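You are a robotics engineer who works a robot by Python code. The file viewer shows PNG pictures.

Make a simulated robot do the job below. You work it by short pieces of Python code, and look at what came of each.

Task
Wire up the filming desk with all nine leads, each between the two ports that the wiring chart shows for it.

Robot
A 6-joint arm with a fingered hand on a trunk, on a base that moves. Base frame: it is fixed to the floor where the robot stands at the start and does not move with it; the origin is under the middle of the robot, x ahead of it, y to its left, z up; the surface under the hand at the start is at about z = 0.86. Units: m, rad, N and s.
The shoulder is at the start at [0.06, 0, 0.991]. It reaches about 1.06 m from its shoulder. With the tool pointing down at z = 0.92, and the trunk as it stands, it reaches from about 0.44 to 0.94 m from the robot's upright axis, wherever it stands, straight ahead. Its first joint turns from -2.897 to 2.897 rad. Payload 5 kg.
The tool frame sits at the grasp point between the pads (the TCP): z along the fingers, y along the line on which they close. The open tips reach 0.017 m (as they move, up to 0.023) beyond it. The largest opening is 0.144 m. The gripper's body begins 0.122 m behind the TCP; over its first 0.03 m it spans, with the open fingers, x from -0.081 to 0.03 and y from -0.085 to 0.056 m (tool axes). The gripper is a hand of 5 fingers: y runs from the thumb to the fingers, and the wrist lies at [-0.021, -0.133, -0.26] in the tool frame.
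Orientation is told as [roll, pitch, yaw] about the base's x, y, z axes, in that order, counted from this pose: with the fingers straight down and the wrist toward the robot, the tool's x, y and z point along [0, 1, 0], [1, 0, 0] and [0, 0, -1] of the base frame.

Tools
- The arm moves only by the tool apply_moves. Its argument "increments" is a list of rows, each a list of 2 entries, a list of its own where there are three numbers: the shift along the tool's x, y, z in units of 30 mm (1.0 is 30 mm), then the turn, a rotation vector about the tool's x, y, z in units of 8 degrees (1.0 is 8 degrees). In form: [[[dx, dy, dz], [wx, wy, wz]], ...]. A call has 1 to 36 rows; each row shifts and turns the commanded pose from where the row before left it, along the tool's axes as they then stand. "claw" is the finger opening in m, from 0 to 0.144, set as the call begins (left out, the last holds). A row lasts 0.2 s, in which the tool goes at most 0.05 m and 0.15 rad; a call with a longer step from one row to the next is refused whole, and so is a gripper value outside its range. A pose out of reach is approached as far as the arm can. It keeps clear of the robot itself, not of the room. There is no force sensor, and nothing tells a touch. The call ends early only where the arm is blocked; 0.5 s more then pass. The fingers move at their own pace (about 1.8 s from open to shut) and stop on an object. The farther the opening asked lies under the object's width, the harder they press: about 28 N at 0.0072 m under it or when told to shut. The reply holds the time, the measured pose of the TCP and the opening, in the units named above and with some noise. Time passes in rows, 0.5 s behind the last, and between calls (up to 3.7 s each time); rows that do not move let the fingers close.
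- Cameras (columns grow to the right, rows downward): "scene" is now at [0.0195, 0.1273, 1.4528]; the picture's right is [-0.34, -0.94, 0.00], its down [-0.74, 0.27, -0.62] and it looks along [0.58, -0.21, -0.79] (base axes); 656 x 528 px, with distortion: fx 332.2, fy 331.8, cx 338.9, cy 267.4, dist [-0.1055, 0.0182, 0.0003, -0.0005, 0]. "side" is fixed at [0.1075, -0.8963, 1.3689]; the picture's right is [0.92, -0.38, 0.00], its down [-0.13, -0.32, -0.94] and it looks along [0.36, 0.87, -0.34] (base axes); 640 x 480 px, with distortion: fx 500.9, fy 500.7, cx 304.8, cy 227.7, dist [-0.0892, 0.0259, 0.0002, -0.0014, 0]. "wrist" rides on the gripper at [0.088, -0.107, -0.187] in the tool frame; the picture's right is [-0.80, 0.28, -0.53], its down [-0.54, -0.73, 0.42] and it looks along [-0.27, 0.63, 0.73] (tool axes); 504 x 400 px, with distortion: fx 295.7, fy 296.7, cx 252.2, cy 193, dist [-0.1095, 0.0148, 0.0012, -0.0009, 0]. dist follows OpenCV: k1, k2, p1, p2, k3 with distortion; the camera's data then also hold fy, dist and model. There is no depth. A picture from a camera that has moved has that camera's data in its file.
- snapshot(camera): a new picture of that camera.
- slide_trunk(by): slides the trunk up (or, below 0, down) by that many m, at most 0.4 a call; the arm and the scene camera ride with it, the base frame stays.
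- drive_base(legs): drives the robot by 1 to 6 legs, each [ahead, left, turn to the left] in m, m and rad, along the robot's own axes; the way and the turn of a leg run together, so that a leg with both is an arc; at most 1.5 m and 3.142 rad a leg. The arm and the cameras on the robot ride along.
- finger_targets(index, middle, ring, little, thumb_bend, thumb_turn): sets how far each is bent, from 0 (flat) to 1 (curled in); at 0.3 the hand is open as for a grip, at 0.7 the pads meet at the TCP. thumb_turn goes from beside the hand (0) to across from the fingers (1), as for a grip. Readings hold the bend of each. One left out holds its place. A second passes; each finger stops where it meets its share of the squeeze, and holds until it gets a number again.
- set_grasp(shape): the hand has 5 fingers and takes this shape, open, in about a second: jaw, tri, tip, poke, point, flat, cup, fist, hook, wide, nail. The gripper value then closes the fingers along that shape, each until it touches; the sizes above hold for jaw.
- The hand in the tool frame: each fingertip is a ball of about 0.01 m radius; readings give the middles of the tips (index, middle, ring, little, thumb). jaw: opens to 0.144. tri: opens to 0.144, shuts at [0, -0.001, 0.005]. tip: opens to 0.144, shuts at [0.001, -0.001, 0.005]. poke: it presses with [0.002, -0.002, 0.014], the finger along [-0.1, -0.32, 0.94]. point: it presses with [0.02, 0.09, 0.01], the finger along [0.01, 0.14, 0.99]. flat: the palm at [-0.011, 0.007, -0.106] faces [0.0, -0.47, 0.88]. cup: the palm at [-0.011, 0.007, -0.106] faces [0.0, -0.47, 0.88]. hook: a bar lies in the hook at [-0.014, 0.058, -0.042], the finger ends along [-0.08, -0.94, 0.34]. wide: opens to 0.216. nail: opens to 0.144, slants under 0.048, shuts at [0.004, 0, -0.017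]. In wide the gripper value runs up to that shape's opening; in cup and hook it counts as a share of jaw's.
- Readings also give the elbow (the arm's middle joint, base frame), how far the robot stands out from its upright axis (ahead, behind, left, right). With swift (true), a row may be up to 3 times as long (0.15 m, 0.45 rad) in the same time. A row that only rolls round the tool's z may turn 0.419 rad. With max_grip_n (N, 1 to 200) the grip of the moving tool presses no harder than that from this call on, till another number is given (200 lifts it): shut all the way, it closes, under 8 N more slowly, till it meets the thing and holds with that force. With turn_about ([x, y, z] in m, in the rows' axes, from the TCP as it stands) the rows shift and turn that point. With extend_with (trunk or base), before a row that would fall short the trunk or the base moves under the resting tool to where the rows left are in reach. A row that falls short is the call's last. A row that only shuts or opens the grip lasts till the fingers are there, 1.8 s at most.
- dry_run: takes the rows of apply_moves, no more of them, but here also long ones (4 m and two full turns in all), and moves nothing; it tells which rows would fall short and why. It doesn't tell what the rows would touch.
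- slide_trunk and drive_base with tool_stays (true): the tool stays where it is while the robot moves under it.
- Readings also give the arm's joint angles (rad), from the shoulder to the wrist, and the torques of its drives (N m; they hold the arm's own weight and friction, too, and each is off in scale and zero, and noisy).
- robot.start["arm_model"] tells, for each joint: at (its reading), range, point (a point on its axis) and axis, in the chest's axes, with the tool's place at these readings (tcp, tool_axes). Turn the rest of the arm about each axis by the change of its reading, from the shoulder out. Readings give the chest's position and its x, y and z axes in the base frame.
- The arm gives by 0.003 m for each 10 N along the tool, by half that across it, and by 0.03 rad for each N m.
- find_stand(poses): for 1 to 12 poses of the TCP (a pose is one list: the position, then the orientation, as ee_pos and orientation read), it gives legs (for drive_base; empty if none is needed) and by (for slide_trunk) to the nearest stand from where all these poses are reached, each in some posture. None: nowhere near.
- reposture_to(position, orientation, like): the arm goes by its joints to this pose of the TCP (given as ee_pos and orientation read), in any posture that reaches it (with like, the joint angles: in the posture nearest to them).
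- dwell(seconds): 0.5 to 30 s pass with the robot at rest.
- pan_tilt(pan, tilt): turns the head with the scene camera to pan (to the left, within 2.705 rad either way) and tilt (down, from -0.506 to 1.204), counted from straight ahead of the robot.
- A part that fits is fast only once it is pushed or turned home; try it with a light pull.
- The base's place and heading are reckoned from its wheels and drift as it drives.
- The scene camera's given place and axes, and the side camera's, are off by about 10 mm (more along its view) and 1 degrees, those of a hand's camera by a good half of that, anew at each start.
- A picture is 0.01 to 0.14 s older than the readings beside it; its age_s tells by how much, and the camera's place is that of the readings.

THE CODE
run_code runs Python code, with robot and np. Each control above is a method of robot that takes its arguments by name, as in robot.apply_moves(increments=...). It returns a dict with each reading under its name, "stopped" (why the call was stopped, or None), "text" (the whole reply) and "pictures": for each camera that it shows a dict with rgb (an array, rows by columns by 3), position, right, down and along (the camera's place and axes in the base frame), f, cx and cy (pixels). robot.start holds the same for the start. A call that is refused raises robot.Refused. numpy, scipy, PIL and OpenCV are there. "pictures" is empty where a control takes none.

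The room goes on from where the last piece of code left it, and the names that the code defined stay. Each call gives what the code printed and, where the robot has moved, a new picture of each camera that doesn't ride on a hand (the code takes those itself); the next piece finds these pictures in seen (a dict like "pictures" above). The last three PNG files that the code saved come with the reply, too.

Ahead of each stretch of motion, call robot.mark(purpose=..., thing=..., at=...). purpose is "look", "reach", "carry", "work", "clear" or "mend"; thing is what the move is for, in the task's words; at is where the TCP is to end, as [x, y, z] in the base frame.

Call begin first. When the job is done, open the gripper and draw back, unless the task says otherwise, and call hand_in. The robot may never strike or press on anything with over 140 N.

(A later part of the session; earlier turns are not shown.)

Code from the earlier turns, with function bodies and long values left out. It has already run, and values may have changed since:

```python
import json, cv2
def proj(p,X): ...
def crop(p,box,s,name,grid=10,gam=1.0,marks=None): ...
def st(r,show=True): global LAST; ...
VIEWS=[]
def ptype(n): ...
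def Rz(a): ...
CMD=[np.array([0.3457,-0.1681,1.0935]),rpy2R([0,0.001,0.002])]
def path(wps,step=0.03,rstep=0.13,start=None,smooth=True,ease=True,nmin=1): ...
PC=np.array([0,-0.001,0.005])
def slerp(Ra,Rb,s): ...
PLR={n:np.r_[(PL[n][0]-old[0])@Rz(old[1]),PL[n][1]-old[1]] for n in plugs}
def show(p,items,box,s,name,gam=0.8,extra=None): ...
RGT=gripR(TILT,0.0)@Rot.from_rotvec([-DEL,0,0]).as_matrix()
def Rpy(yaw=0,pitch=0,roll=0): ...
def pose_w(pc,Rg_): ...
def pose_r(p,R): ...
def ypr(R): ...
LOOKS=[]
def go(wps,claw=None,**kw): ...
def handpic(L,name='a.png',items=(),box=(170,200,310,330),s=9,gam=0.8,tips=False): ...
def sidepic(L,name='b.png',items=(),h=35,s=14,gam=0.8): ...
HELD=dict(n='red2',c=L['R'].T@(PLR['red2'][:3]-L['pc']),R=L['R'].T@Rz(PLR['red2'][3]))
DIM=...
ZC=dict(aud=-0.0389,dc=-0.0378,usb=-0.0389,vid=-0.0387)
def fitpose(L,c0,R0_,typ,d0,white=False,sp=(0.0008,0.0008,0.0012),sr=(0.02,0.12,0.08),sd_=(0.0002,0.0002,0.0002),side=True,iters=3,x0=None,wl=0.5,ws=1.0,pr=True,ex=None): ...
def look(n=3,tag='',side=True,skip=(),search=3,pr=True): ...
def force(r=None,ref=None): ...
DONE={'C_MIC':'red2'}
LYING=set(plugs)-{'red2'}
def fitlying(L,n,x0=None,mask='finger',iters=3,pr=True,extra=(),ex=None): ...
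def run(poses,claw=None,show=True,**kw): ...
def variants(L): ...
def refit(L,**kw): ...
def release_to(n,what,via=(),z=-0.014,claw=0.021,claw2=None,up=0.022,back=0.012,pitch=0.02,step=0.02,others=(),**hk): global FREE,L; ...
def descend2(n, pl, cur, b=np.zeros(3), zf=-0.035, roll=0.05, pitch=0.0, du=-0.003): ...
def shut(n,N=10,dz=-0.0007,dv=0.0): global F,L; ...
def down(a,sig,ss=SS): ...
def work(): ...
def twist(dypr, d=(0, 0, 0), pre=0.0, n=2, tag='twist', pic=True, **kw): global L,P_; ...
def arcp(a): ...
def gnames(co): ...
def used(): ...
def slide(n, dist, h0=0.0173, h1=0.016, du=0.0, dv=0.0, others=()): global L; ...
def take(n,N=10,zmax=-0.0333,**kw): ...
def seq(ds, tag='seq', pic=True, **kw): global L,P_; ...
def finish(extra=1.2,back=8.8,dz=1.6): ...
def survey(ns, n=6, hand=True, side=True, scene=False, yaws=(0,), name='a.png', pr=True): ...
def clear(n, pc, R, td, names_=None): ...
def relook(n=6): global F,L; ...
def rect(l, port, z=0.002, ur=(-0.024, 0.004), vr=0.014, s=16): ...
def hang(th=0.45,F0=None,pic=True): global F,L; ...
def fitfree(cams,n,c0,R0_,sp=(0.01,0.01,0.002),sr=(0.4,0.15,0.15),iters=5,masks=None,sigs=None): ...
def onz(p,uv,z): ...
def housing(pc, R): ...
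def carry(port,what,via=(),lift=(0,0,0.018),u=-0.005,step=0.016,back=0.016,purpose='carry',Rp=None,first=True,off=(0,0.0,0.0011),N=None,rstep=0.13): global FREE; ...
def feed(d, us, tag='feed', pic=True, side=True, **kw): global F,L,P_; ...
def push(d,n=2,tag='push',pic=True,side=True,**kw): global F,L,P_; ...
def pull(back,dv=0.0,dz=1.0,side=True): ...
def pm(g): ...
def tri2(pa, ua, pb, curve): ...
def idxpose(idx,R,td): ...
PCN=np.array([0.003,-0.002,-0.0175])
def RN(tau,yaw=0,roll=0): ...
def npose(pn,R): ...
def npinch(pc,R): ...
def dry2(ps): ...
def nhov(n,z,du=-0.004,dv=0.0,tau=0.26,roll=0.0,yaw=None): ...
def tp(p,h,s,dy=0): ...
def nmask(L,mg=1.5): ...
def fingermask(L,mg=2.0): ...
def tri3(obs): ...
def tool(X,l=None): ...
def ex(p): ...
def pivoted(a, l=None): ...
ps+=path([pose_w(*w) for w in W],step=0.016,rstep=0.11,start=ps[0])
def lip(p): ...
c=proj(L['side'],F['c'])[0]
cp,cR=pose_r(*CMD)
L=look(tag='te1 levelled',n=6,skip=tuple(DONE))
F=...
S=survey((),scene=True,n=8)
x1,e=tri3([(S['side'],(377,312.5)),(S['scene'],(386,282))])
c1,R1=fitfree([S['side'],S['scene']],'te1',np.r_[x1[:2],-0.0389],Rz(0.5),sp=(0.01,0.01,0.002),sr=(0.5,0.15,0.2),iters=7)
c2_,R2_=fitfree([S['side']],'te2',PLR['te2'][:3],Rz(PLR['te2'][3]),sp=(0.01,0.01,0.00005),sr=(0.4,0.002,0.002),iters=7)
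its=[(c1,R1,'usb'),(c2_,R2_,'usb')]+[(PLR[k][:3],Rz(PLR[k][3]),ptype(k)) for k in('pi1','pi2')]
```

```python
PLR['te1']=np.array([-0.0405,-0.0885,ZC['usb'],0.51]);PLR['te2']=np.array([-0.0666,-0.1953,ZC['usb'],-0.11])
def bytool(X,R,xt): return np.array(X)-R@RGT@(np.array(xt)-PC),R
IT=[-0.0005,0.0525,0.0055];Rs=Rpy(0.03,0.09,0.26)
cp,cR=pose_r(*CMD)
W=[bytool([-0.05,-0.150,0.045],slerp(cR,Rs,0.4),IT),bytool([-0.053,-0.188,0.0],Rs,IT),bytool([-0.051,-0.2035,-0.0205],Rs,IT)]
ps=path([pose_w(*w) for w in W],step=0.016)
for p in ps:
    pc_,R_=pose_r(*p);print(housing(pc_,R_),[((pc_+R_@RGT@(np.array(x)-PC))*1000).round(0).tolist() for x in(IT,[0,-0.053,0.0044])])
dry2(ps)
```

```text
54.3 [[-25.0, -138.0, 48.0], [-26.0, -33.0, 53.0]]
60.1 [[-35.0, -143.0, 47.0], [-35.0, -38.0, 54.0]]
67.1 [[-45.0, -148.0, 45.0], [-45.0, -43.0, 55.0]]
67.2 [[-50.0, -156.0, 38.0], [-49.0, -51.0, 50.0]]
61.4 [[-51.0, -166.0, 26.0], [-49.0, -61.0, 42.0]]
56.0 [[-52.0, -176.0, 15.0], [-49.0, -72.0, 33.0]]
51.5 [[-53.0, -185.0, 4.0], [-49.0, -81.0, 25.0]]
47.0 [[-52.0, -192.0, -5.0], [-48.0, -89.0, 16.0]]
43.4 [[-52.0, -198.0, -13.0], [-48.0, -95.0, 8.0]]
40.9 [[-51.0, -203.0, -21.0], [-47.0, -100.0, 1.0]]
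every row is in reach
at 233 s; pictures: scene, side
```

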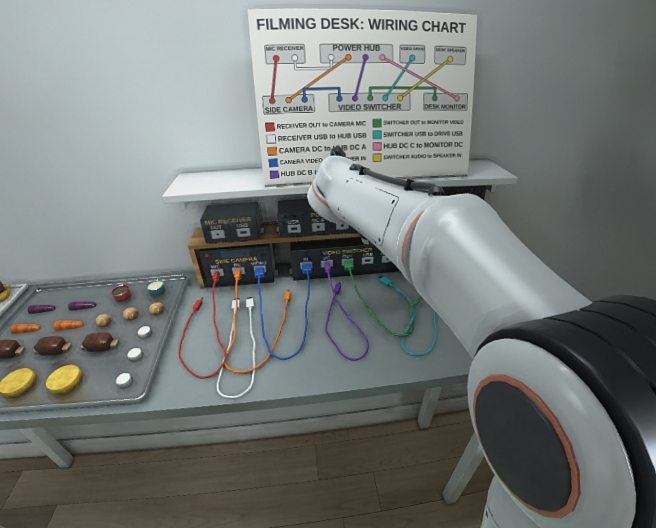

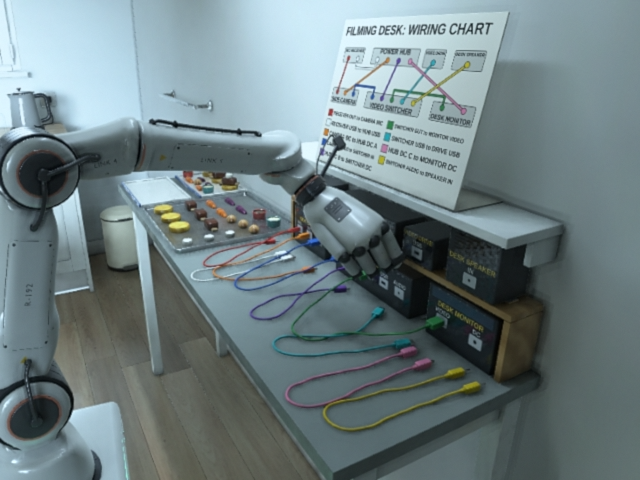

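```python
robot.mark(purpose='mend',thing='draw the second teal plug out from under the green cord',at=ps[-1][0].tolist())
run(ps,claw=0.085,max_grip_n=20,show=False);FREE=LAST
L=look(tag='te2 hover wide',n=5,skip=tuple(DONE));print(LAST['gripper_width'],LAST['fingertips'][0],LAST['fingertips'][4],(L['tips']*1000).round(1).tolist())
its=[(PLR[k][:3],Rz(PLR[k][3]),ptype(k)) for k in('te1','te2','pi1')]
handpic(L,'a.png',items=its,box=(190,150,340,380),s=5,tips=True,gam=0.6)
sidepic(L,'b.png',items=its,h=60,s=10,gam=0.6)
```

```text
look te2 hover wide 4 ports; pinch [ -48.7 -150.6  -11.5] ypr [0.033 0.09  0.262] | vs cmd [ 0.1  0.6 -2.1] [ 0.002 -0.     0.002] tipdist 105.3
0.086 [-0.0002, 0.0515, 0.0059] [-0.0003, -0.0538, 0.0051] [[-50.3, -201.9, -22.6], [-46.9, -98.8, -1.5]]
at 235 s; pictures: scene, side, a.png, b.png
```

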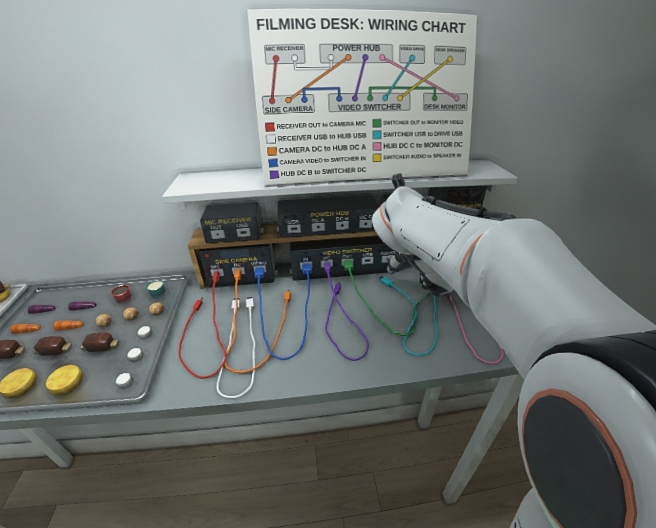

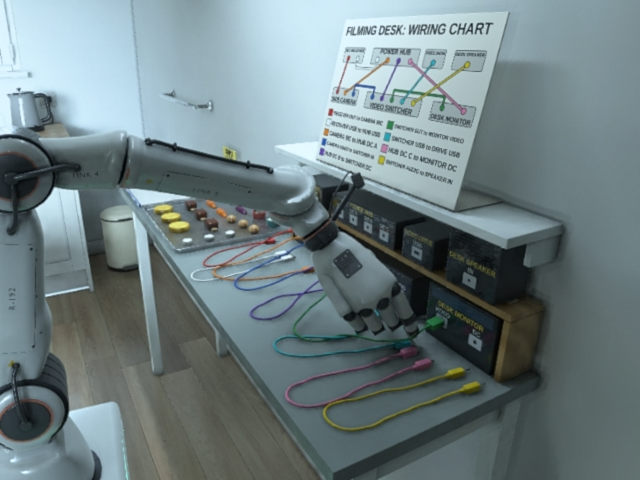

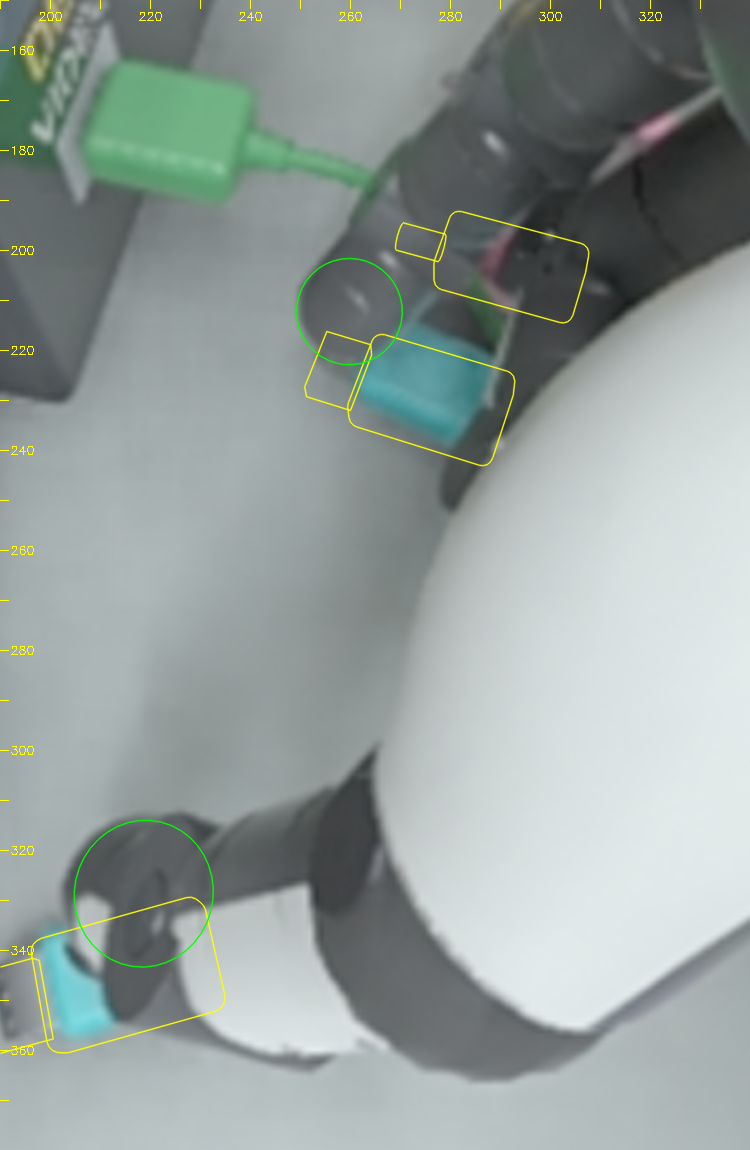

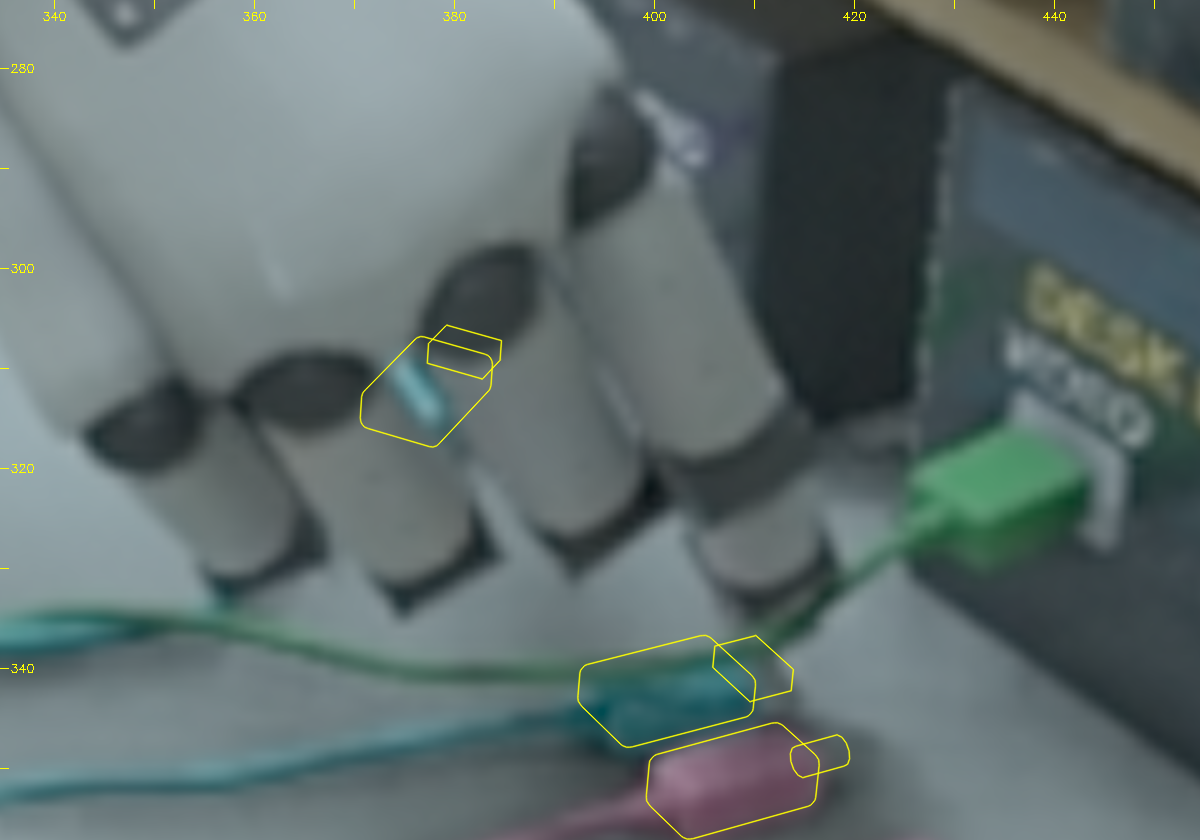

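```python
L=look(tag='resume',n=4,skip=tuple(DONE))
print((L['tips']*1000).round(1))
print('cmd',pose_r(*CMD)[0]*1000,ypr(pose_r(*CMD)[1]))
o=handpic(L,'a.png',items=[(PLR[k][:3],Rz(PLR[k][3]),ptype(k)) for k in('te1','te2','pi1','pi2')],box=(100,130,440,400),s=4,gam=0.7,tips=True)
S=survey((),scene=True)
crop(S['scene'],(0,0,656,528),2,'b.png',grid=20)
crop(S['side'],(120,130,520,400),4,'c.png',grid=20)
```

```text
look resume 4 ports; pinch [ -48.7 -150.6  -11.5] ypr [0.033 0.09  0.262] | vs cmd [ 0.1  0.6 -2.1] [ 0.002 -0.     0.002] tipdist 105.3
[[ -50.3 -201.9  -22.6]
 [ -46.9  -98.8   -1.5]]
cmd [ -48.7558 -151.1954   -9.4574] [0.03 0.09 0.26]
at 235 s; pictures: a.png, b.png, c.png
```

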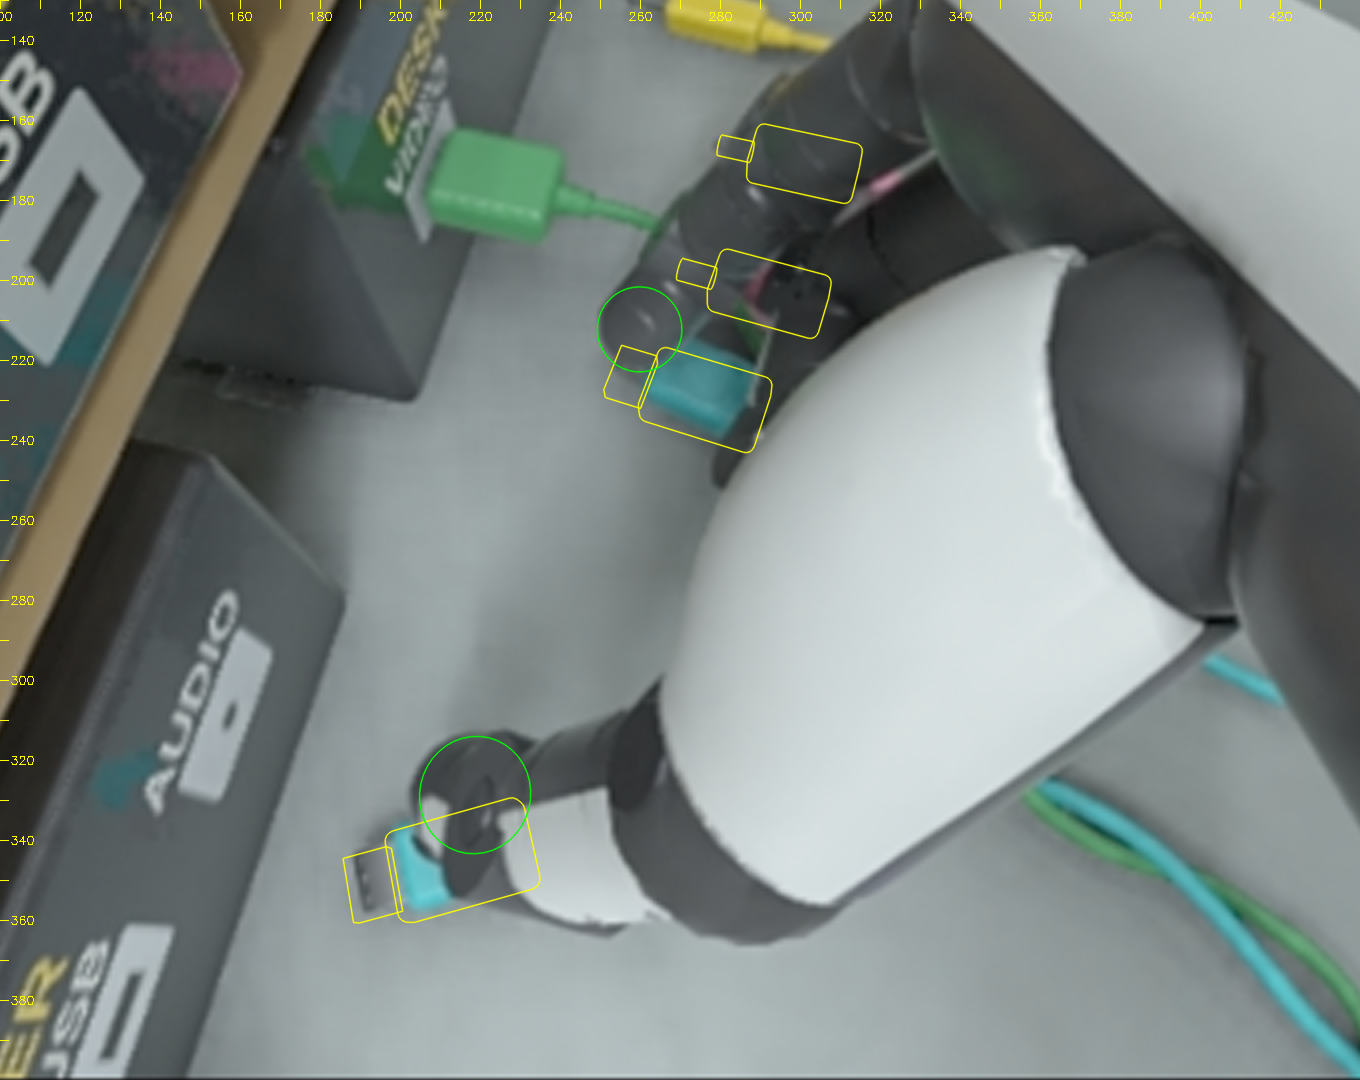

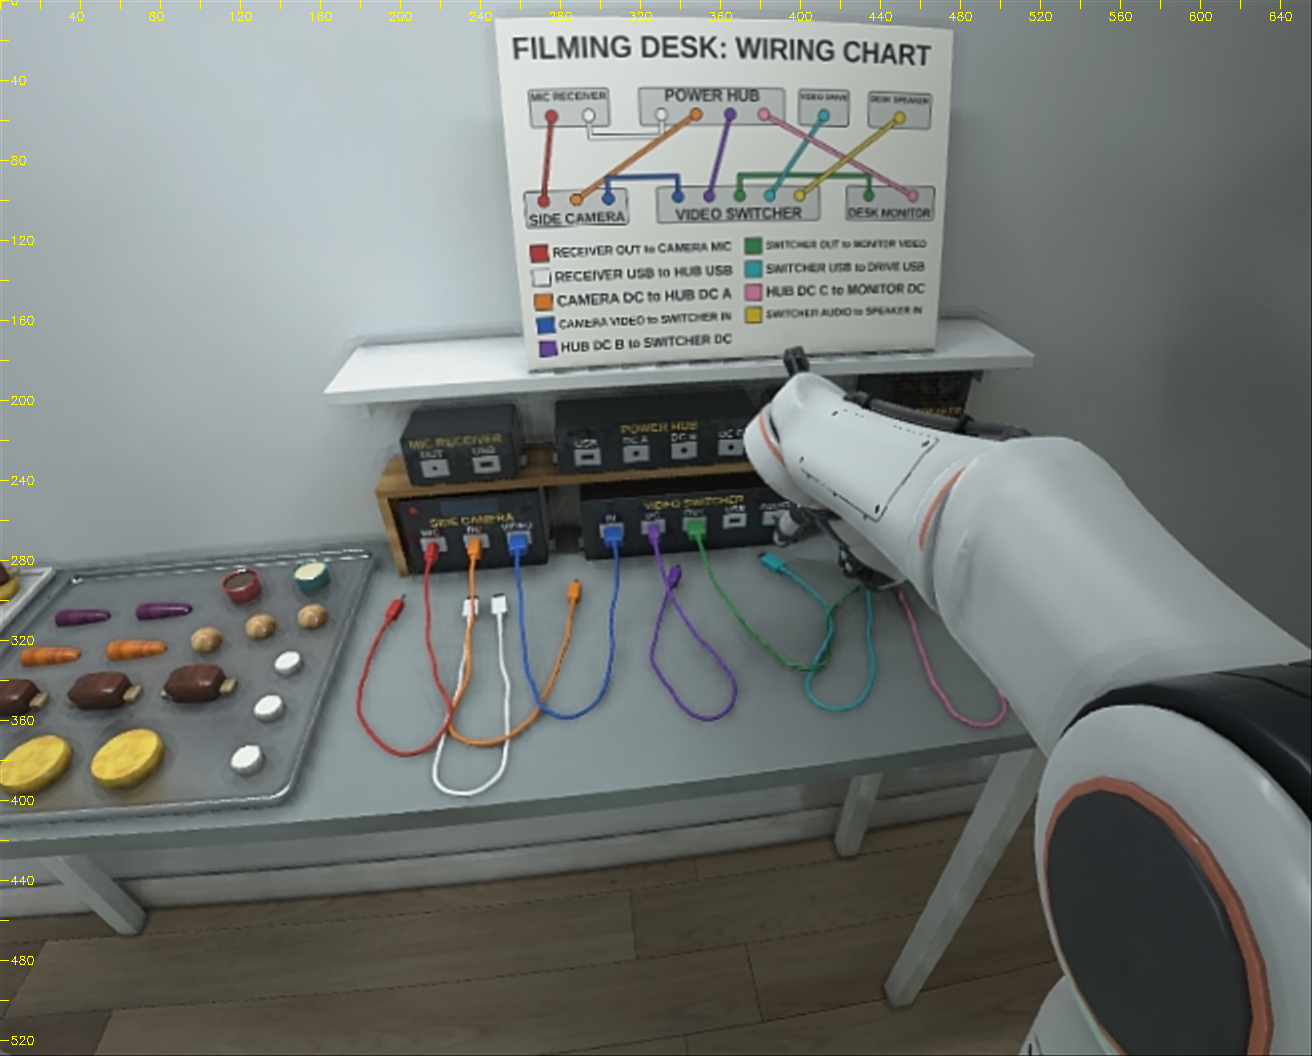

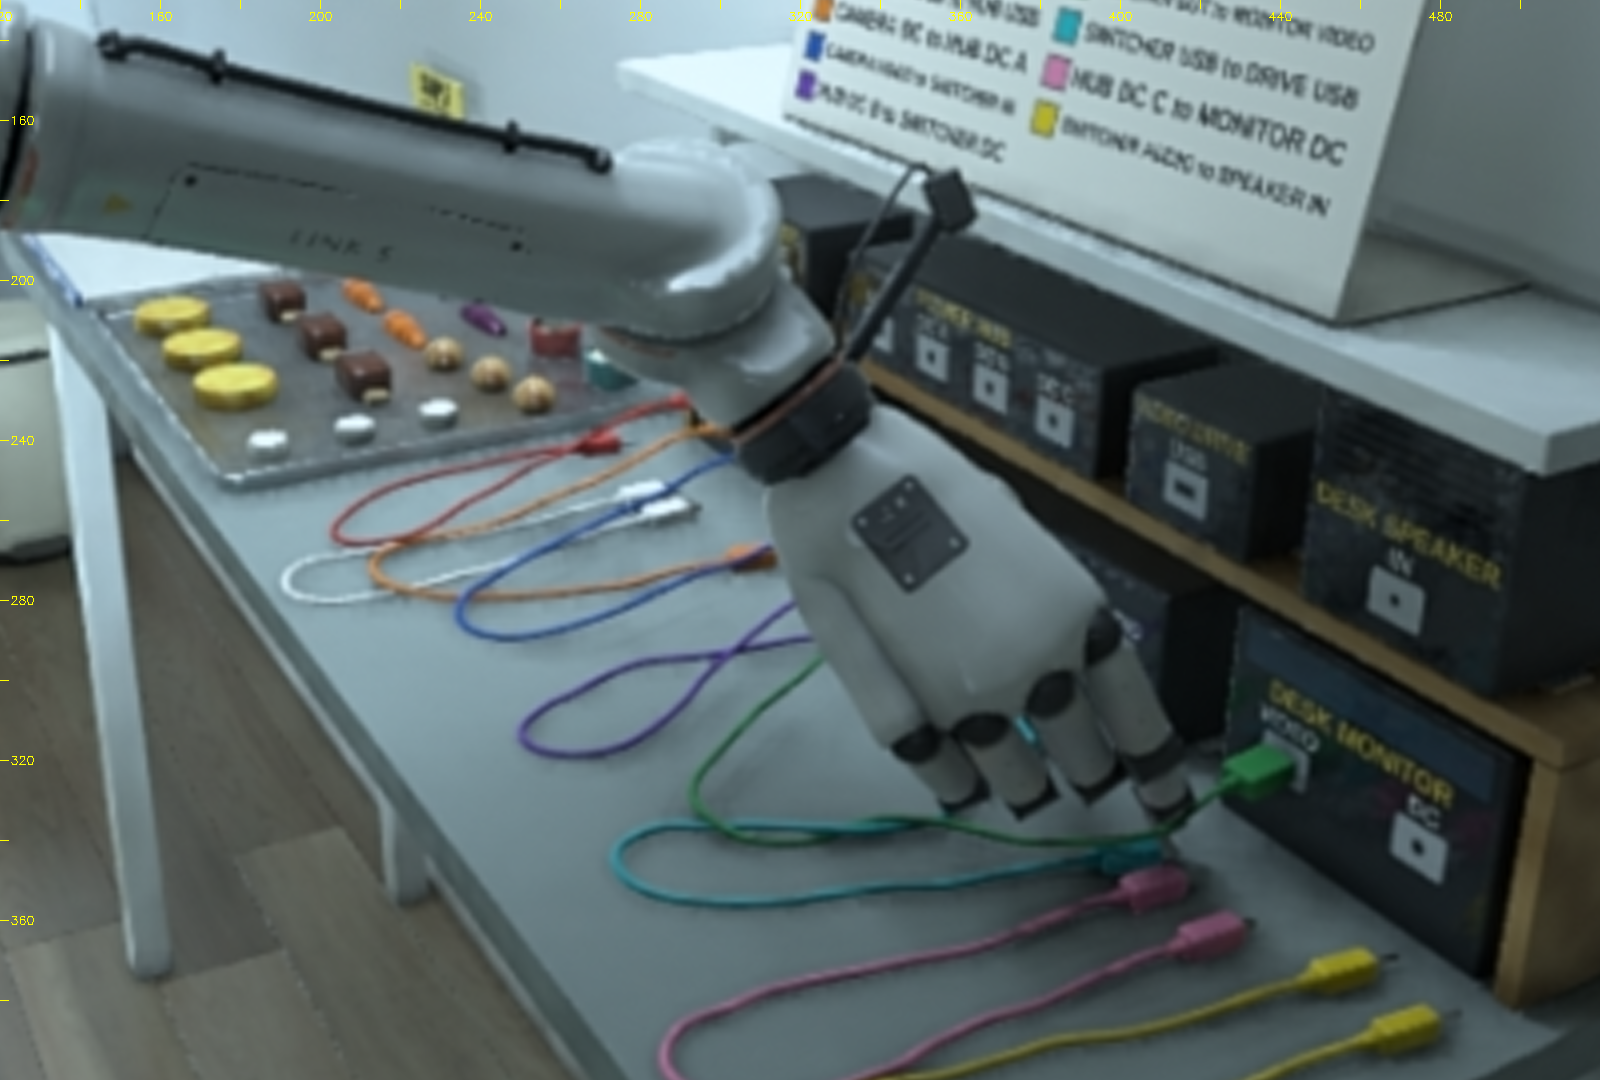

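```python
print(IT,ypr(Rs))
PLR['te2']=np.array([-0.0675,-0.1985,-0.0389,-0.11])
cp,cR=pose_r(*CMD);print('cmd index',(cp+cR@RGT@(np.array(IT)-PC))*1000)
A=bytool([-0.0497,-0.2165,-0.0245],Rs,IT);B=bytool([-0.0497,-0.2178,-0.0312],Rs,IT)
print(housing(*A),housing(*B))
robot.mark(purpose='reach',thing='teal lead, right plug (ease it off its neighbour)',at=pose_w(*B)[0].tolist())
go([A,B],step=0.007,show=False)
L=look(tag='te2 side',n=4,skip=tuple(DONE));print(force(),(L['tips']*1000).round(1).tolist())
o=handpic(L,'a.png',items=[(PLR[k][:3],Rz(PLR[k][3]),ptype(k)) for k in('te1','te2','pi1','pi2')],box=(180,140,360,280),s=7,gam=0.7,tips=True)
crop(L['side'],(340,290,470,380),10,'b.png')
```

```text
[-0.0005, 0.0525, 0.0055] [0.03 0.09 0.26]
cmd index [ -51.  -203.5  -20.5]
39.1 38.8
look te2 side 3 ports; pinch [ -46.9 -165.1  -21. ] ypr [0.033 0.089 0.257] | vs cmd [ 0.5  0.4 -0.8] [ 0.003 -0.001 -0.003] tipdist 104.6
[-1.9 -1.4 -1.7] [[-48.3, -215.8, -31.7], [-45.2, -113.3, -11.2]]
at 237 s; pictures: scene, side, a.png, b.png
```

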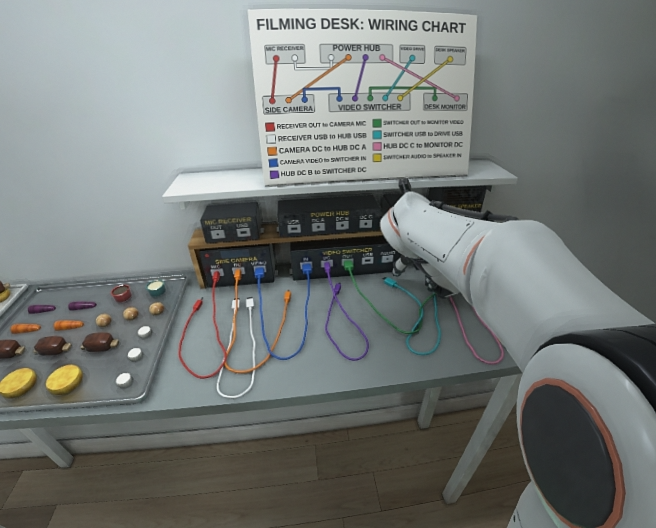

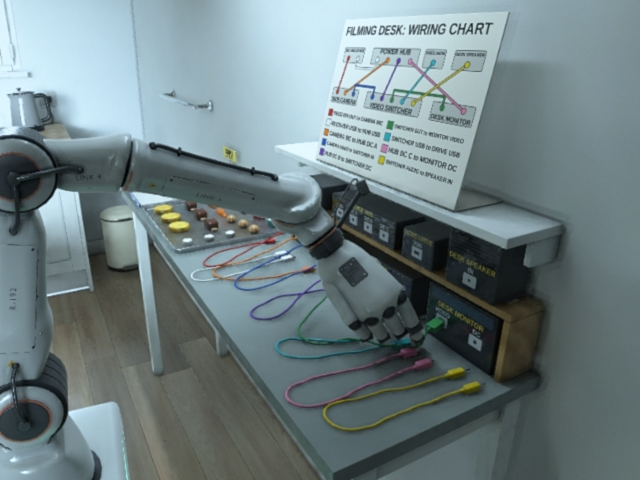

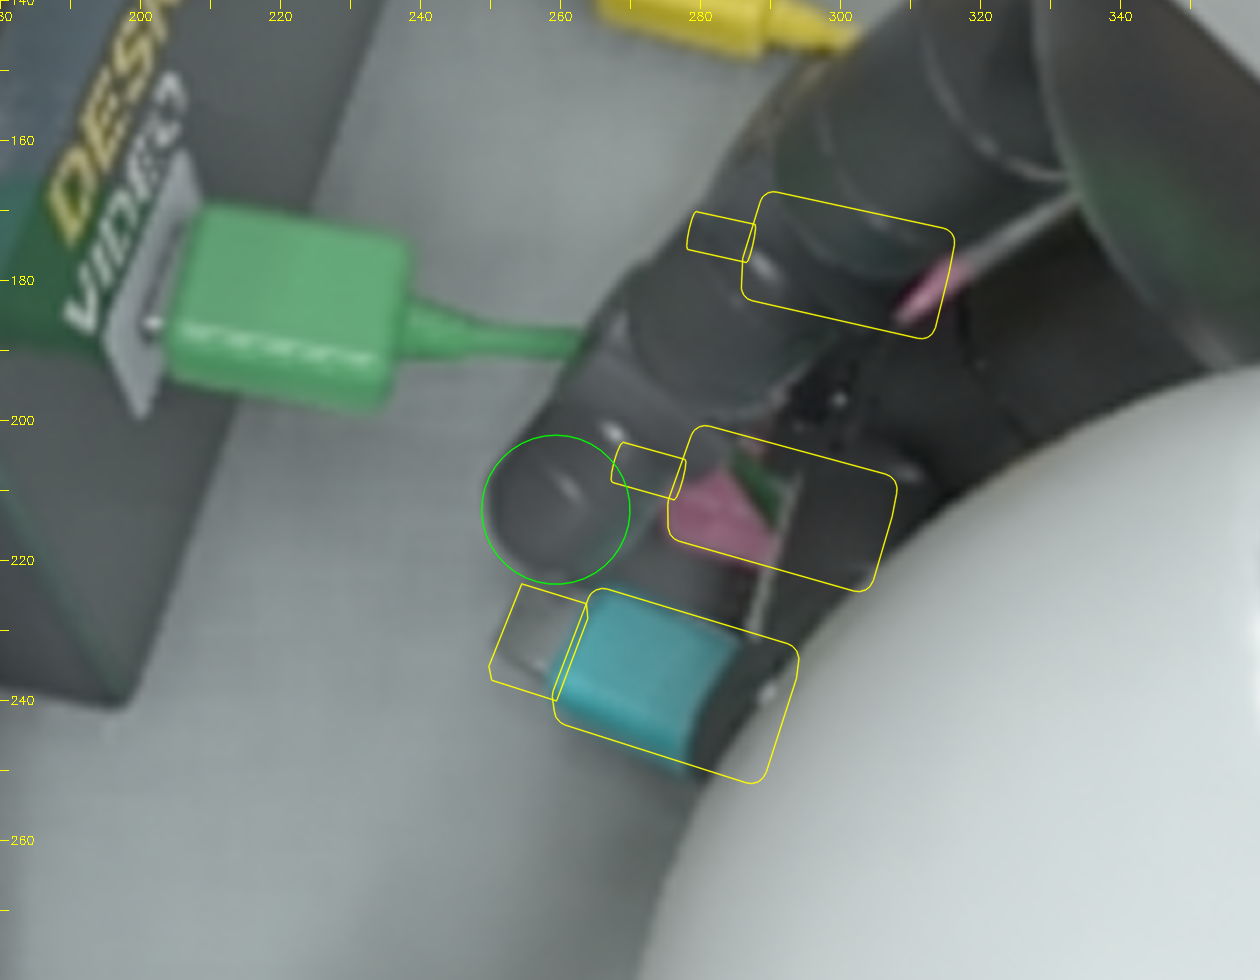

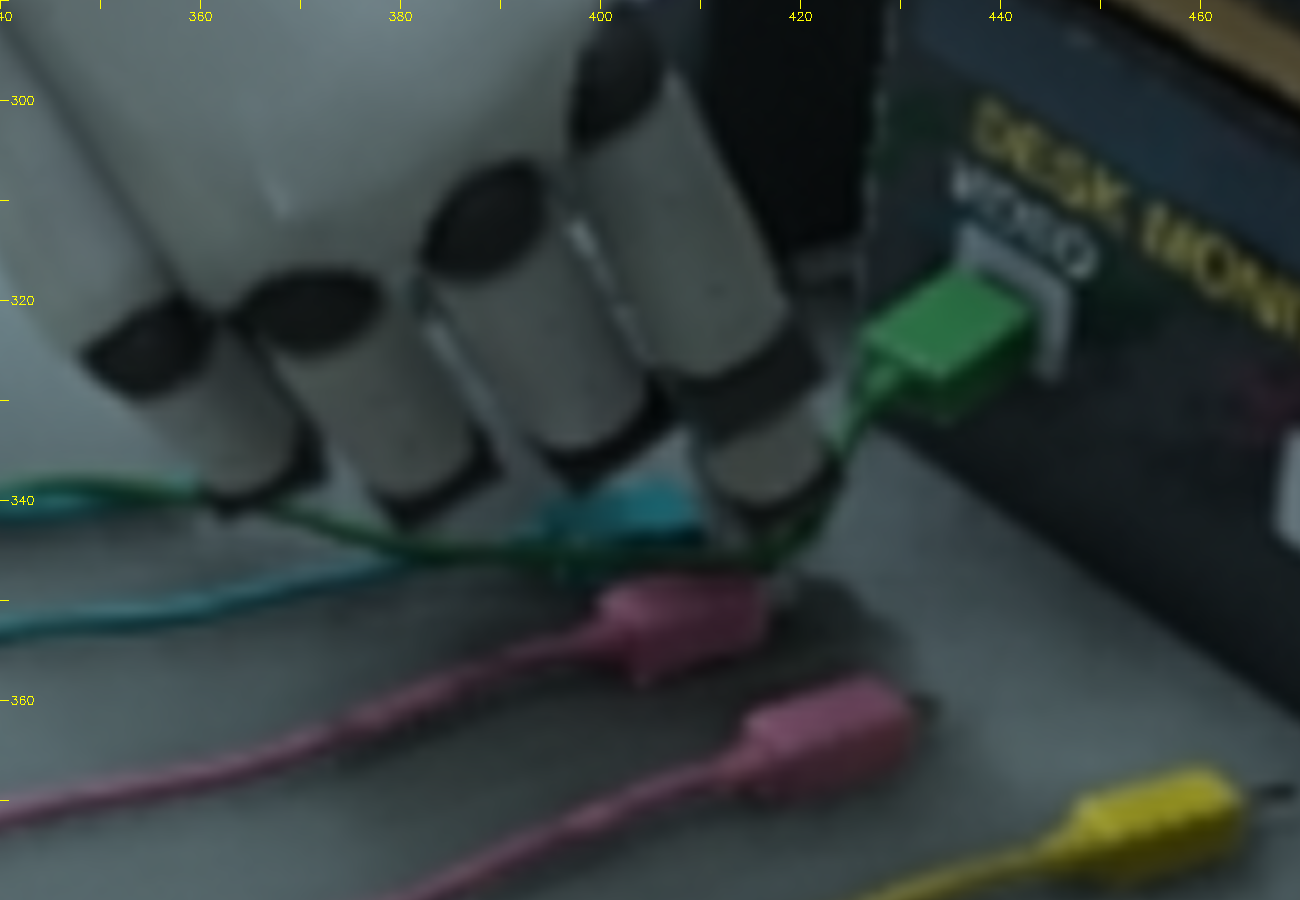

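```python
W=[bytool(X,Rs,IT) for X in([-0.0515,-0.2155,-0.0328],[-0.0525,-0.205,-0.0326],[-0.0555,-0.178,-0.0326])]
robot.mark(purpose='work',thing='teal lead, right plug (sweep it into free space)',at=pose_w(*W[-1])[0].tolist())
go(W,step=0.007,show=False)
L=look(tag='te2 swept',n=4,skip=tuple(DONE));print(force(),(L['tips']*1000).round(1).tolist())
PLR['te2']=fitlying(L,'te2',x0=np.array([-0.070,-0.163,-0.0389,0.2]),iters=6)
o=handpic(L,'a.png',items=[(PLR[k][:3],Rz(PLR[k][3]),ptype(k)) for k in('te1','te2','pi1','pi2')],box=(160,130,360,370),s=5,gam=0.7,tips=True)
crop(L['side'],(320,280,470,380),10,'b.png')
```

```text
look te2 swept 4 ports; pinch [ -53.1 -126.   -22.5] ypr [0.028 0.09  0.26 ] | vs cmd [ 0.2 -0.3 -0.9] [-0.002 -0.     0.   ] tipdist 106.4
[-0.1  0.5  0.5] [[-55.0, -178.4, -33.6], [-51.1, -74.2, -12.5]]
lying te2 [ -77.9 -164.7  -38.9] 0.184 moved [-7.93 -1.65 -0.02] cost/n 1.0
at 239 s; pictures: scene, side, a.png, b.png
```

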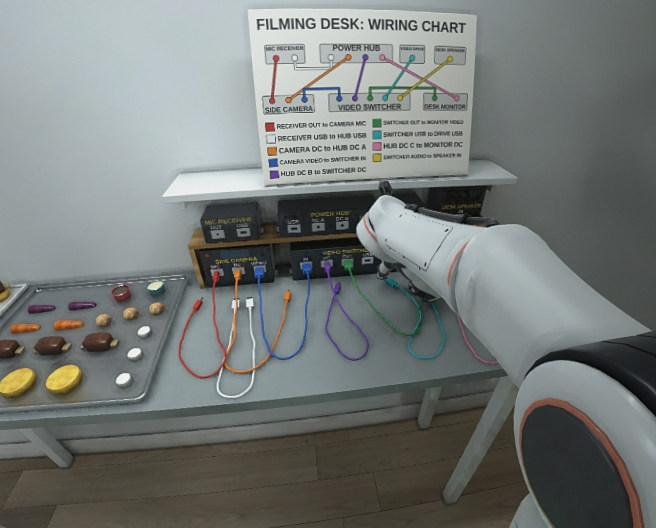

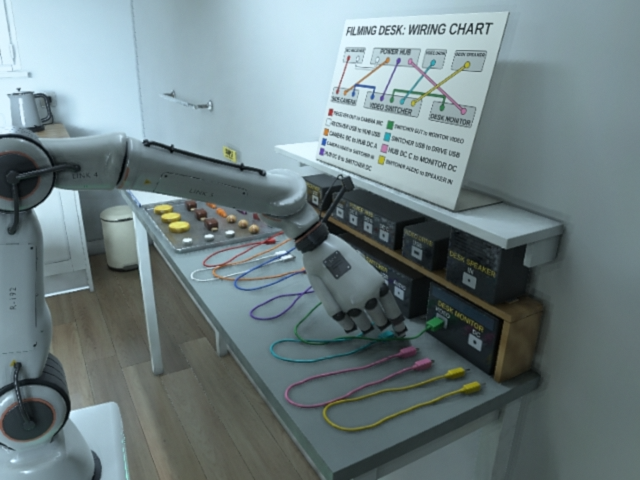

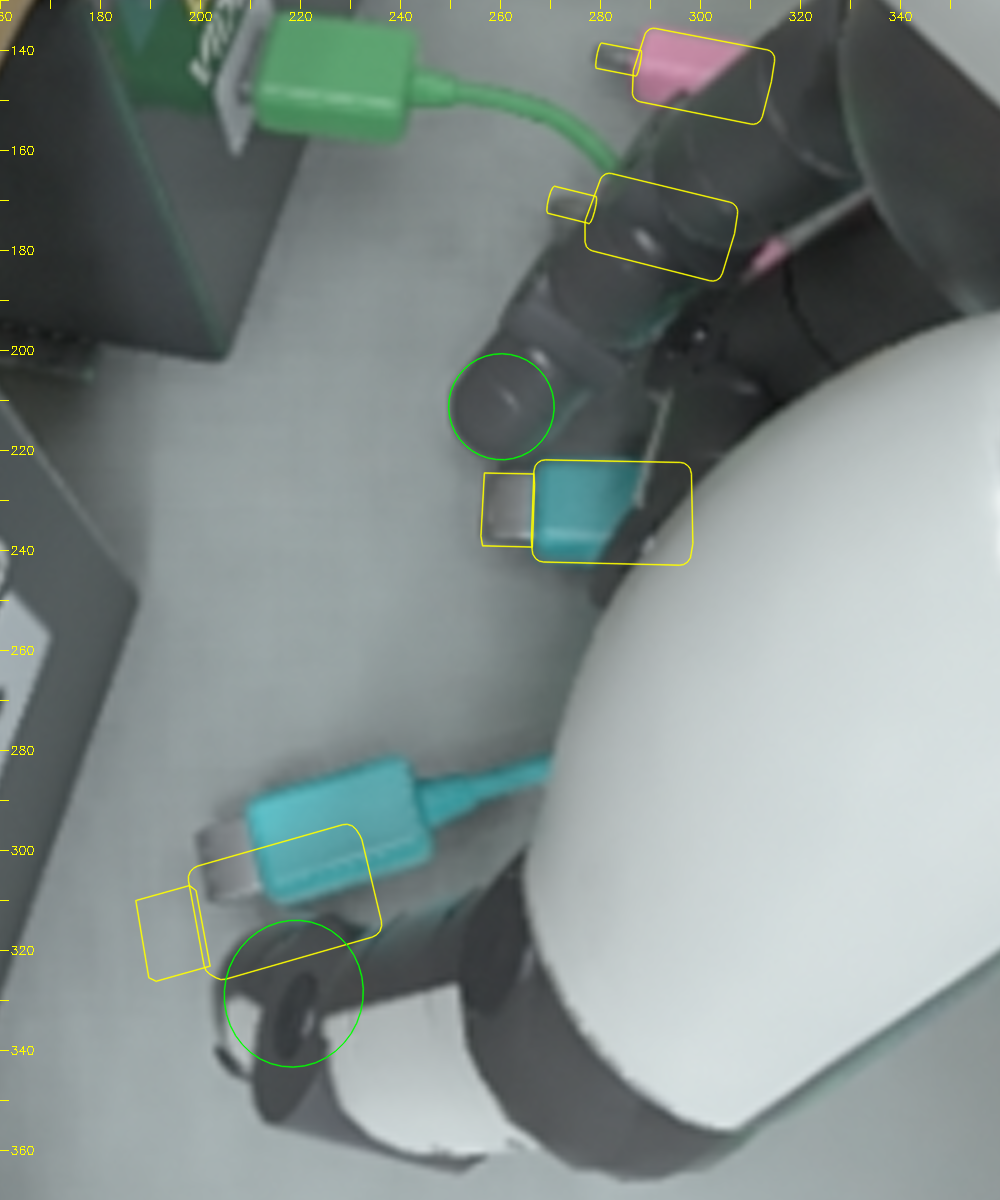

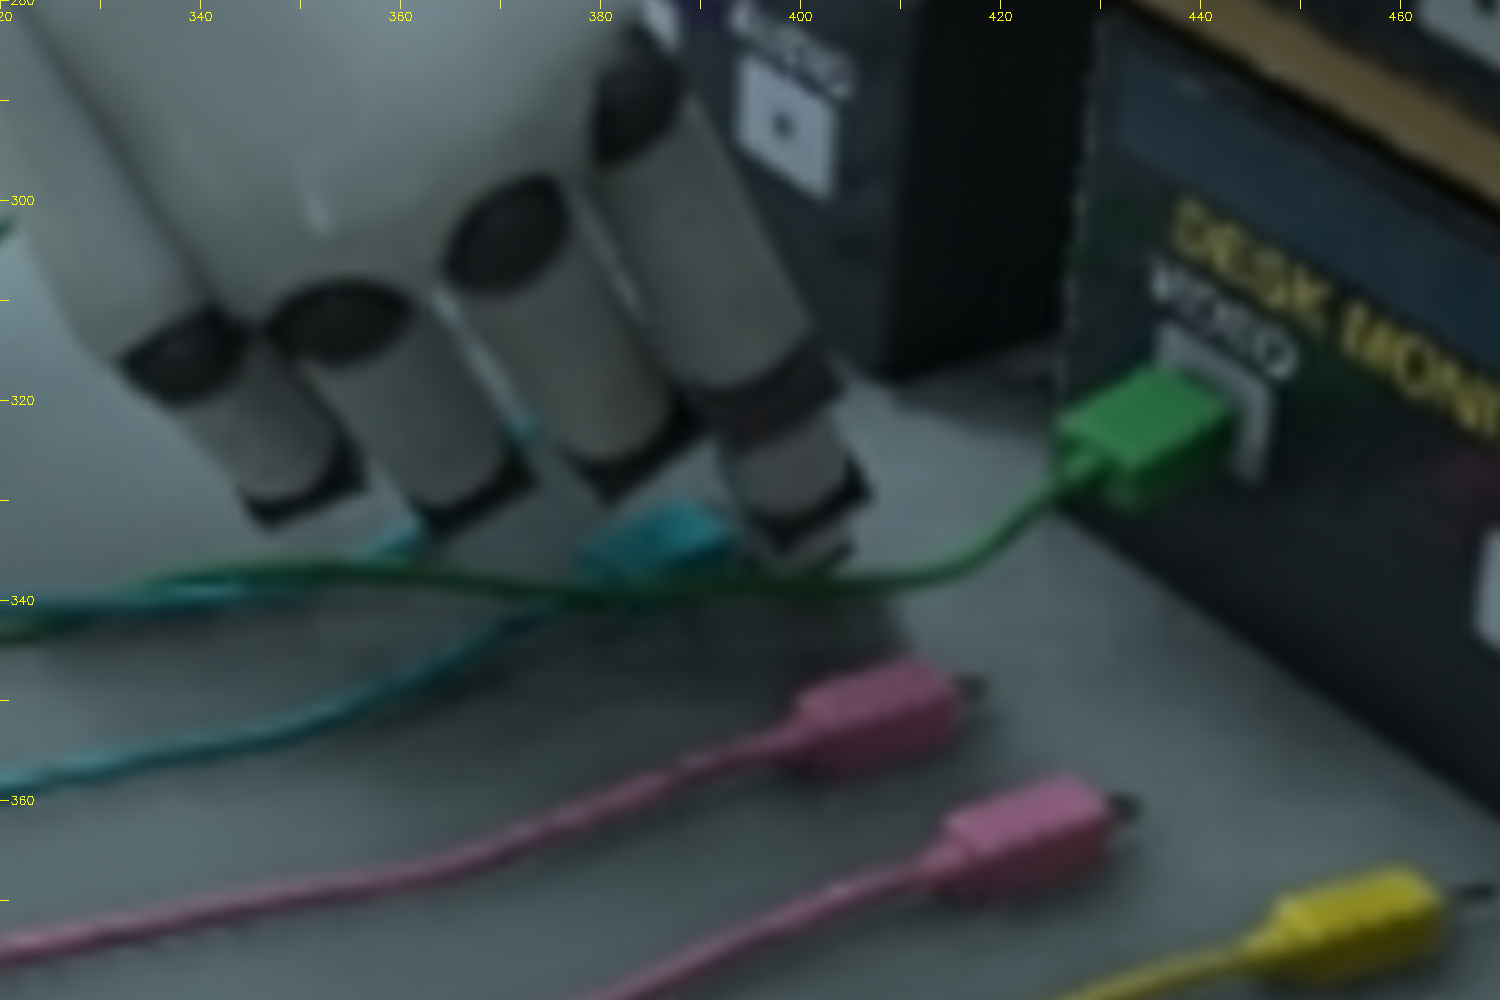

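```python
PLR['te1']=fitlying(L,'te1',x0=np.array([-0.047,-0.099,-0.0389,0.5]),iters=6)
PLR['pi2']=fitlying(L,'pi2')
o=handpic(L,'a.png',items=[(PLR[k][:3],Rz(PLR[k][3]),ptype(k)) for k in('te1','te2')],box=(180,210,310,330),s=9,gam=0.7,tips=True)
for tau in(0.2,0.23,0.26):
    H=nhov('te1',-0.017,du=-0.003,dv=0.002,tau=tau);print(tau,H[0]*1000,ypr(H[1]).round(3),housing(*H),housing(*nhov('te1',-0.0368,du=-0.003,dv=0.002,tau=tau)))
print(PCN,PC)
for l in LOOKS[-22:]: print(l['tag'],(l['pc']*1000).round(1),ypr(l['R']).round(3),l['r']['gripper_width'],(l['tips']*1000).round(1).tolist())
```

```text
lying te1 [ -46.2 -101.1  -38.9] 0.52 moved [ 0.83 -2.15  0.02] cost/n 1.3
pi2 not seen
0.2 [ -47.9452 -101.0101  -39.6475] [0.579 0.513 0.088] 18.1 26.2
0.23 [ -47.3564 -100.6727  -39.5914] [0.578 0.483 0.086] 22.8 29.9
0.26 [ -46.7693 -100.3363  -39.515 ] [0.578 0.453 0.084] 27.6 34.2
[ 0.003  -0.002  -0.0175] [ 0.    -0.001  0.005]
te1 lifted [ -66.6 -154.3  -22.5] [0.225 0.118 0.034] 0.0054 [[-61.1, -167.1, -21.9], [-69.6, -143.4, -21.4]]
te1 slid [ -74.1 -114.   -33.8] [0.385 0.105 0.061] 0.0204 [[-66.1, -132.3, -33.3], [-80.8, -95.5, -32.3]]
te1 nail wide [ -76.7 -116.5    3.1] [0.704 0.452 0.087] 0.139 [[-28.1, -181.8, 4.0], [-125.6, -52.0, 5.1]]
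te1 nail hover [ -70.8 -119.2  -39.7] [0.737 0.451 0.083] 0.0328 [[-56.7, -141.4, -19.1], [-89.7, -101.6, -17.4]]
survey [ -70.8 -119.2  -39.7] [0.737 0.451 0.083] 0.0328 [[-56.7, -141.4, -19.1], [-89.7, -101.6, -17.4]]
te1 nail open [ -72.  -118.5  -58. ] [0.739 0.49  0.088] 0.0265 [[-56.9, -138.6, -37.8], [-88.0, -101.4, -35.0]]
survey [ -72.  -118.5  -58. ] [0.739 0.49  0.088] 0.0265 [[-56.9, -138.6, -37.8], [-88.0, -101.4, -35.0]]
te1 nail open [ -72.9 -118.   -58.7] [0.731 0.489 0.086] 0.0274 [[-58.4, -138.7, -38.9], [-88.8, -100.8, -35.7]]
survey [ -72.9 -118.   -58.7] [0.731 0.489 0.086] 0.0274 [[-58.4, -138.7, -38.9], [-88.8, -100.8, -35.7]]
te1 nail shut [ -73.4 -117.8  -58.5] [0.731 0.489 0.088] 0.0173 [[-62.9, -132.3, -37.3], [-86.1, -103.3, -34.6]]
te1 nail lifted [ -74.2 -117.3  -39.4] [0.731 0.489 0.089] 0.0133 [[-64.5, -131.5, -17.3], [-87.2, -104.6, -16.0]]
survey [ -74.2 -117.3  -39.4] [0.731 0.489 0.089] 0.0133 [[-64.5, -131.5, -17.3], [-87.2, -104.6, -16.0]]
te1 nail open [ -78.  -118.2  -58.2] [0.832 0.476 0.084] 0.0231 [[-63.8, -135.9, -37.7], [-94.3, -105.1, -34.9]]
te1 nail shut [ -76.7 -116.9  -58.2] [0.868 0.476 0.086] 0.0133 [[-65.0, -129.0, -37.2], [-91.9, -106.0, -35.1]]
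te1 at lip [-25.5 -81.1  29.4] [0.075 0.108 0.088] 0.0122 [[-33.3, -98.5, 48.4], [-36.6, -63.3, 50.5]]
te1 levelled [-16.7 -80.5  49.6] [0.073 0.108 0.089] 0.0033 [[-23.9, -93.4, 67.9], [-27.0, -68.3, 69.9]]
survey [-16.7 -80.5  49.6] [0.073 0.108 0.089] 0.0033 [[-23.9, -93.4, 67.9], [-27.0, -68.3, 69.9]]
te2 hover wide [ -48.7 -150.6  -11.5] [0.033 0.09  0.262] 0.086 [[-50.3, -201.9, -22.6], [-46.9, -98.8, -1.5]]
resume [ -48.7 -150.6  -11.5] [0.033 0.09  0.262] 0.086 [[-50.3, -201.9, -22.6], [-46.9, -98.8, -1.5]]
survey [ -48.7 -150.6  -11.5] [0.033 0.09  0.262] 0.086 [[-50.3, -201.9, -22.6], [-46.9, -98.8, -1.5]]
te2 side [ -46.9 -165.1  -21. ] [0.033 0.089 0.257] 0.0842 [[-48.3, -215.8, -31.7], [-45.2, -113.3, -11.2]]
te2 swept [ -53.1 -126.   -22.5] [0.028 0.09  0.26 ] 0.0856 [[-55.0, -178.4, -33.6], [-51.1, -74.2, -12.5]]
at 239 s; pictures: a.png
```

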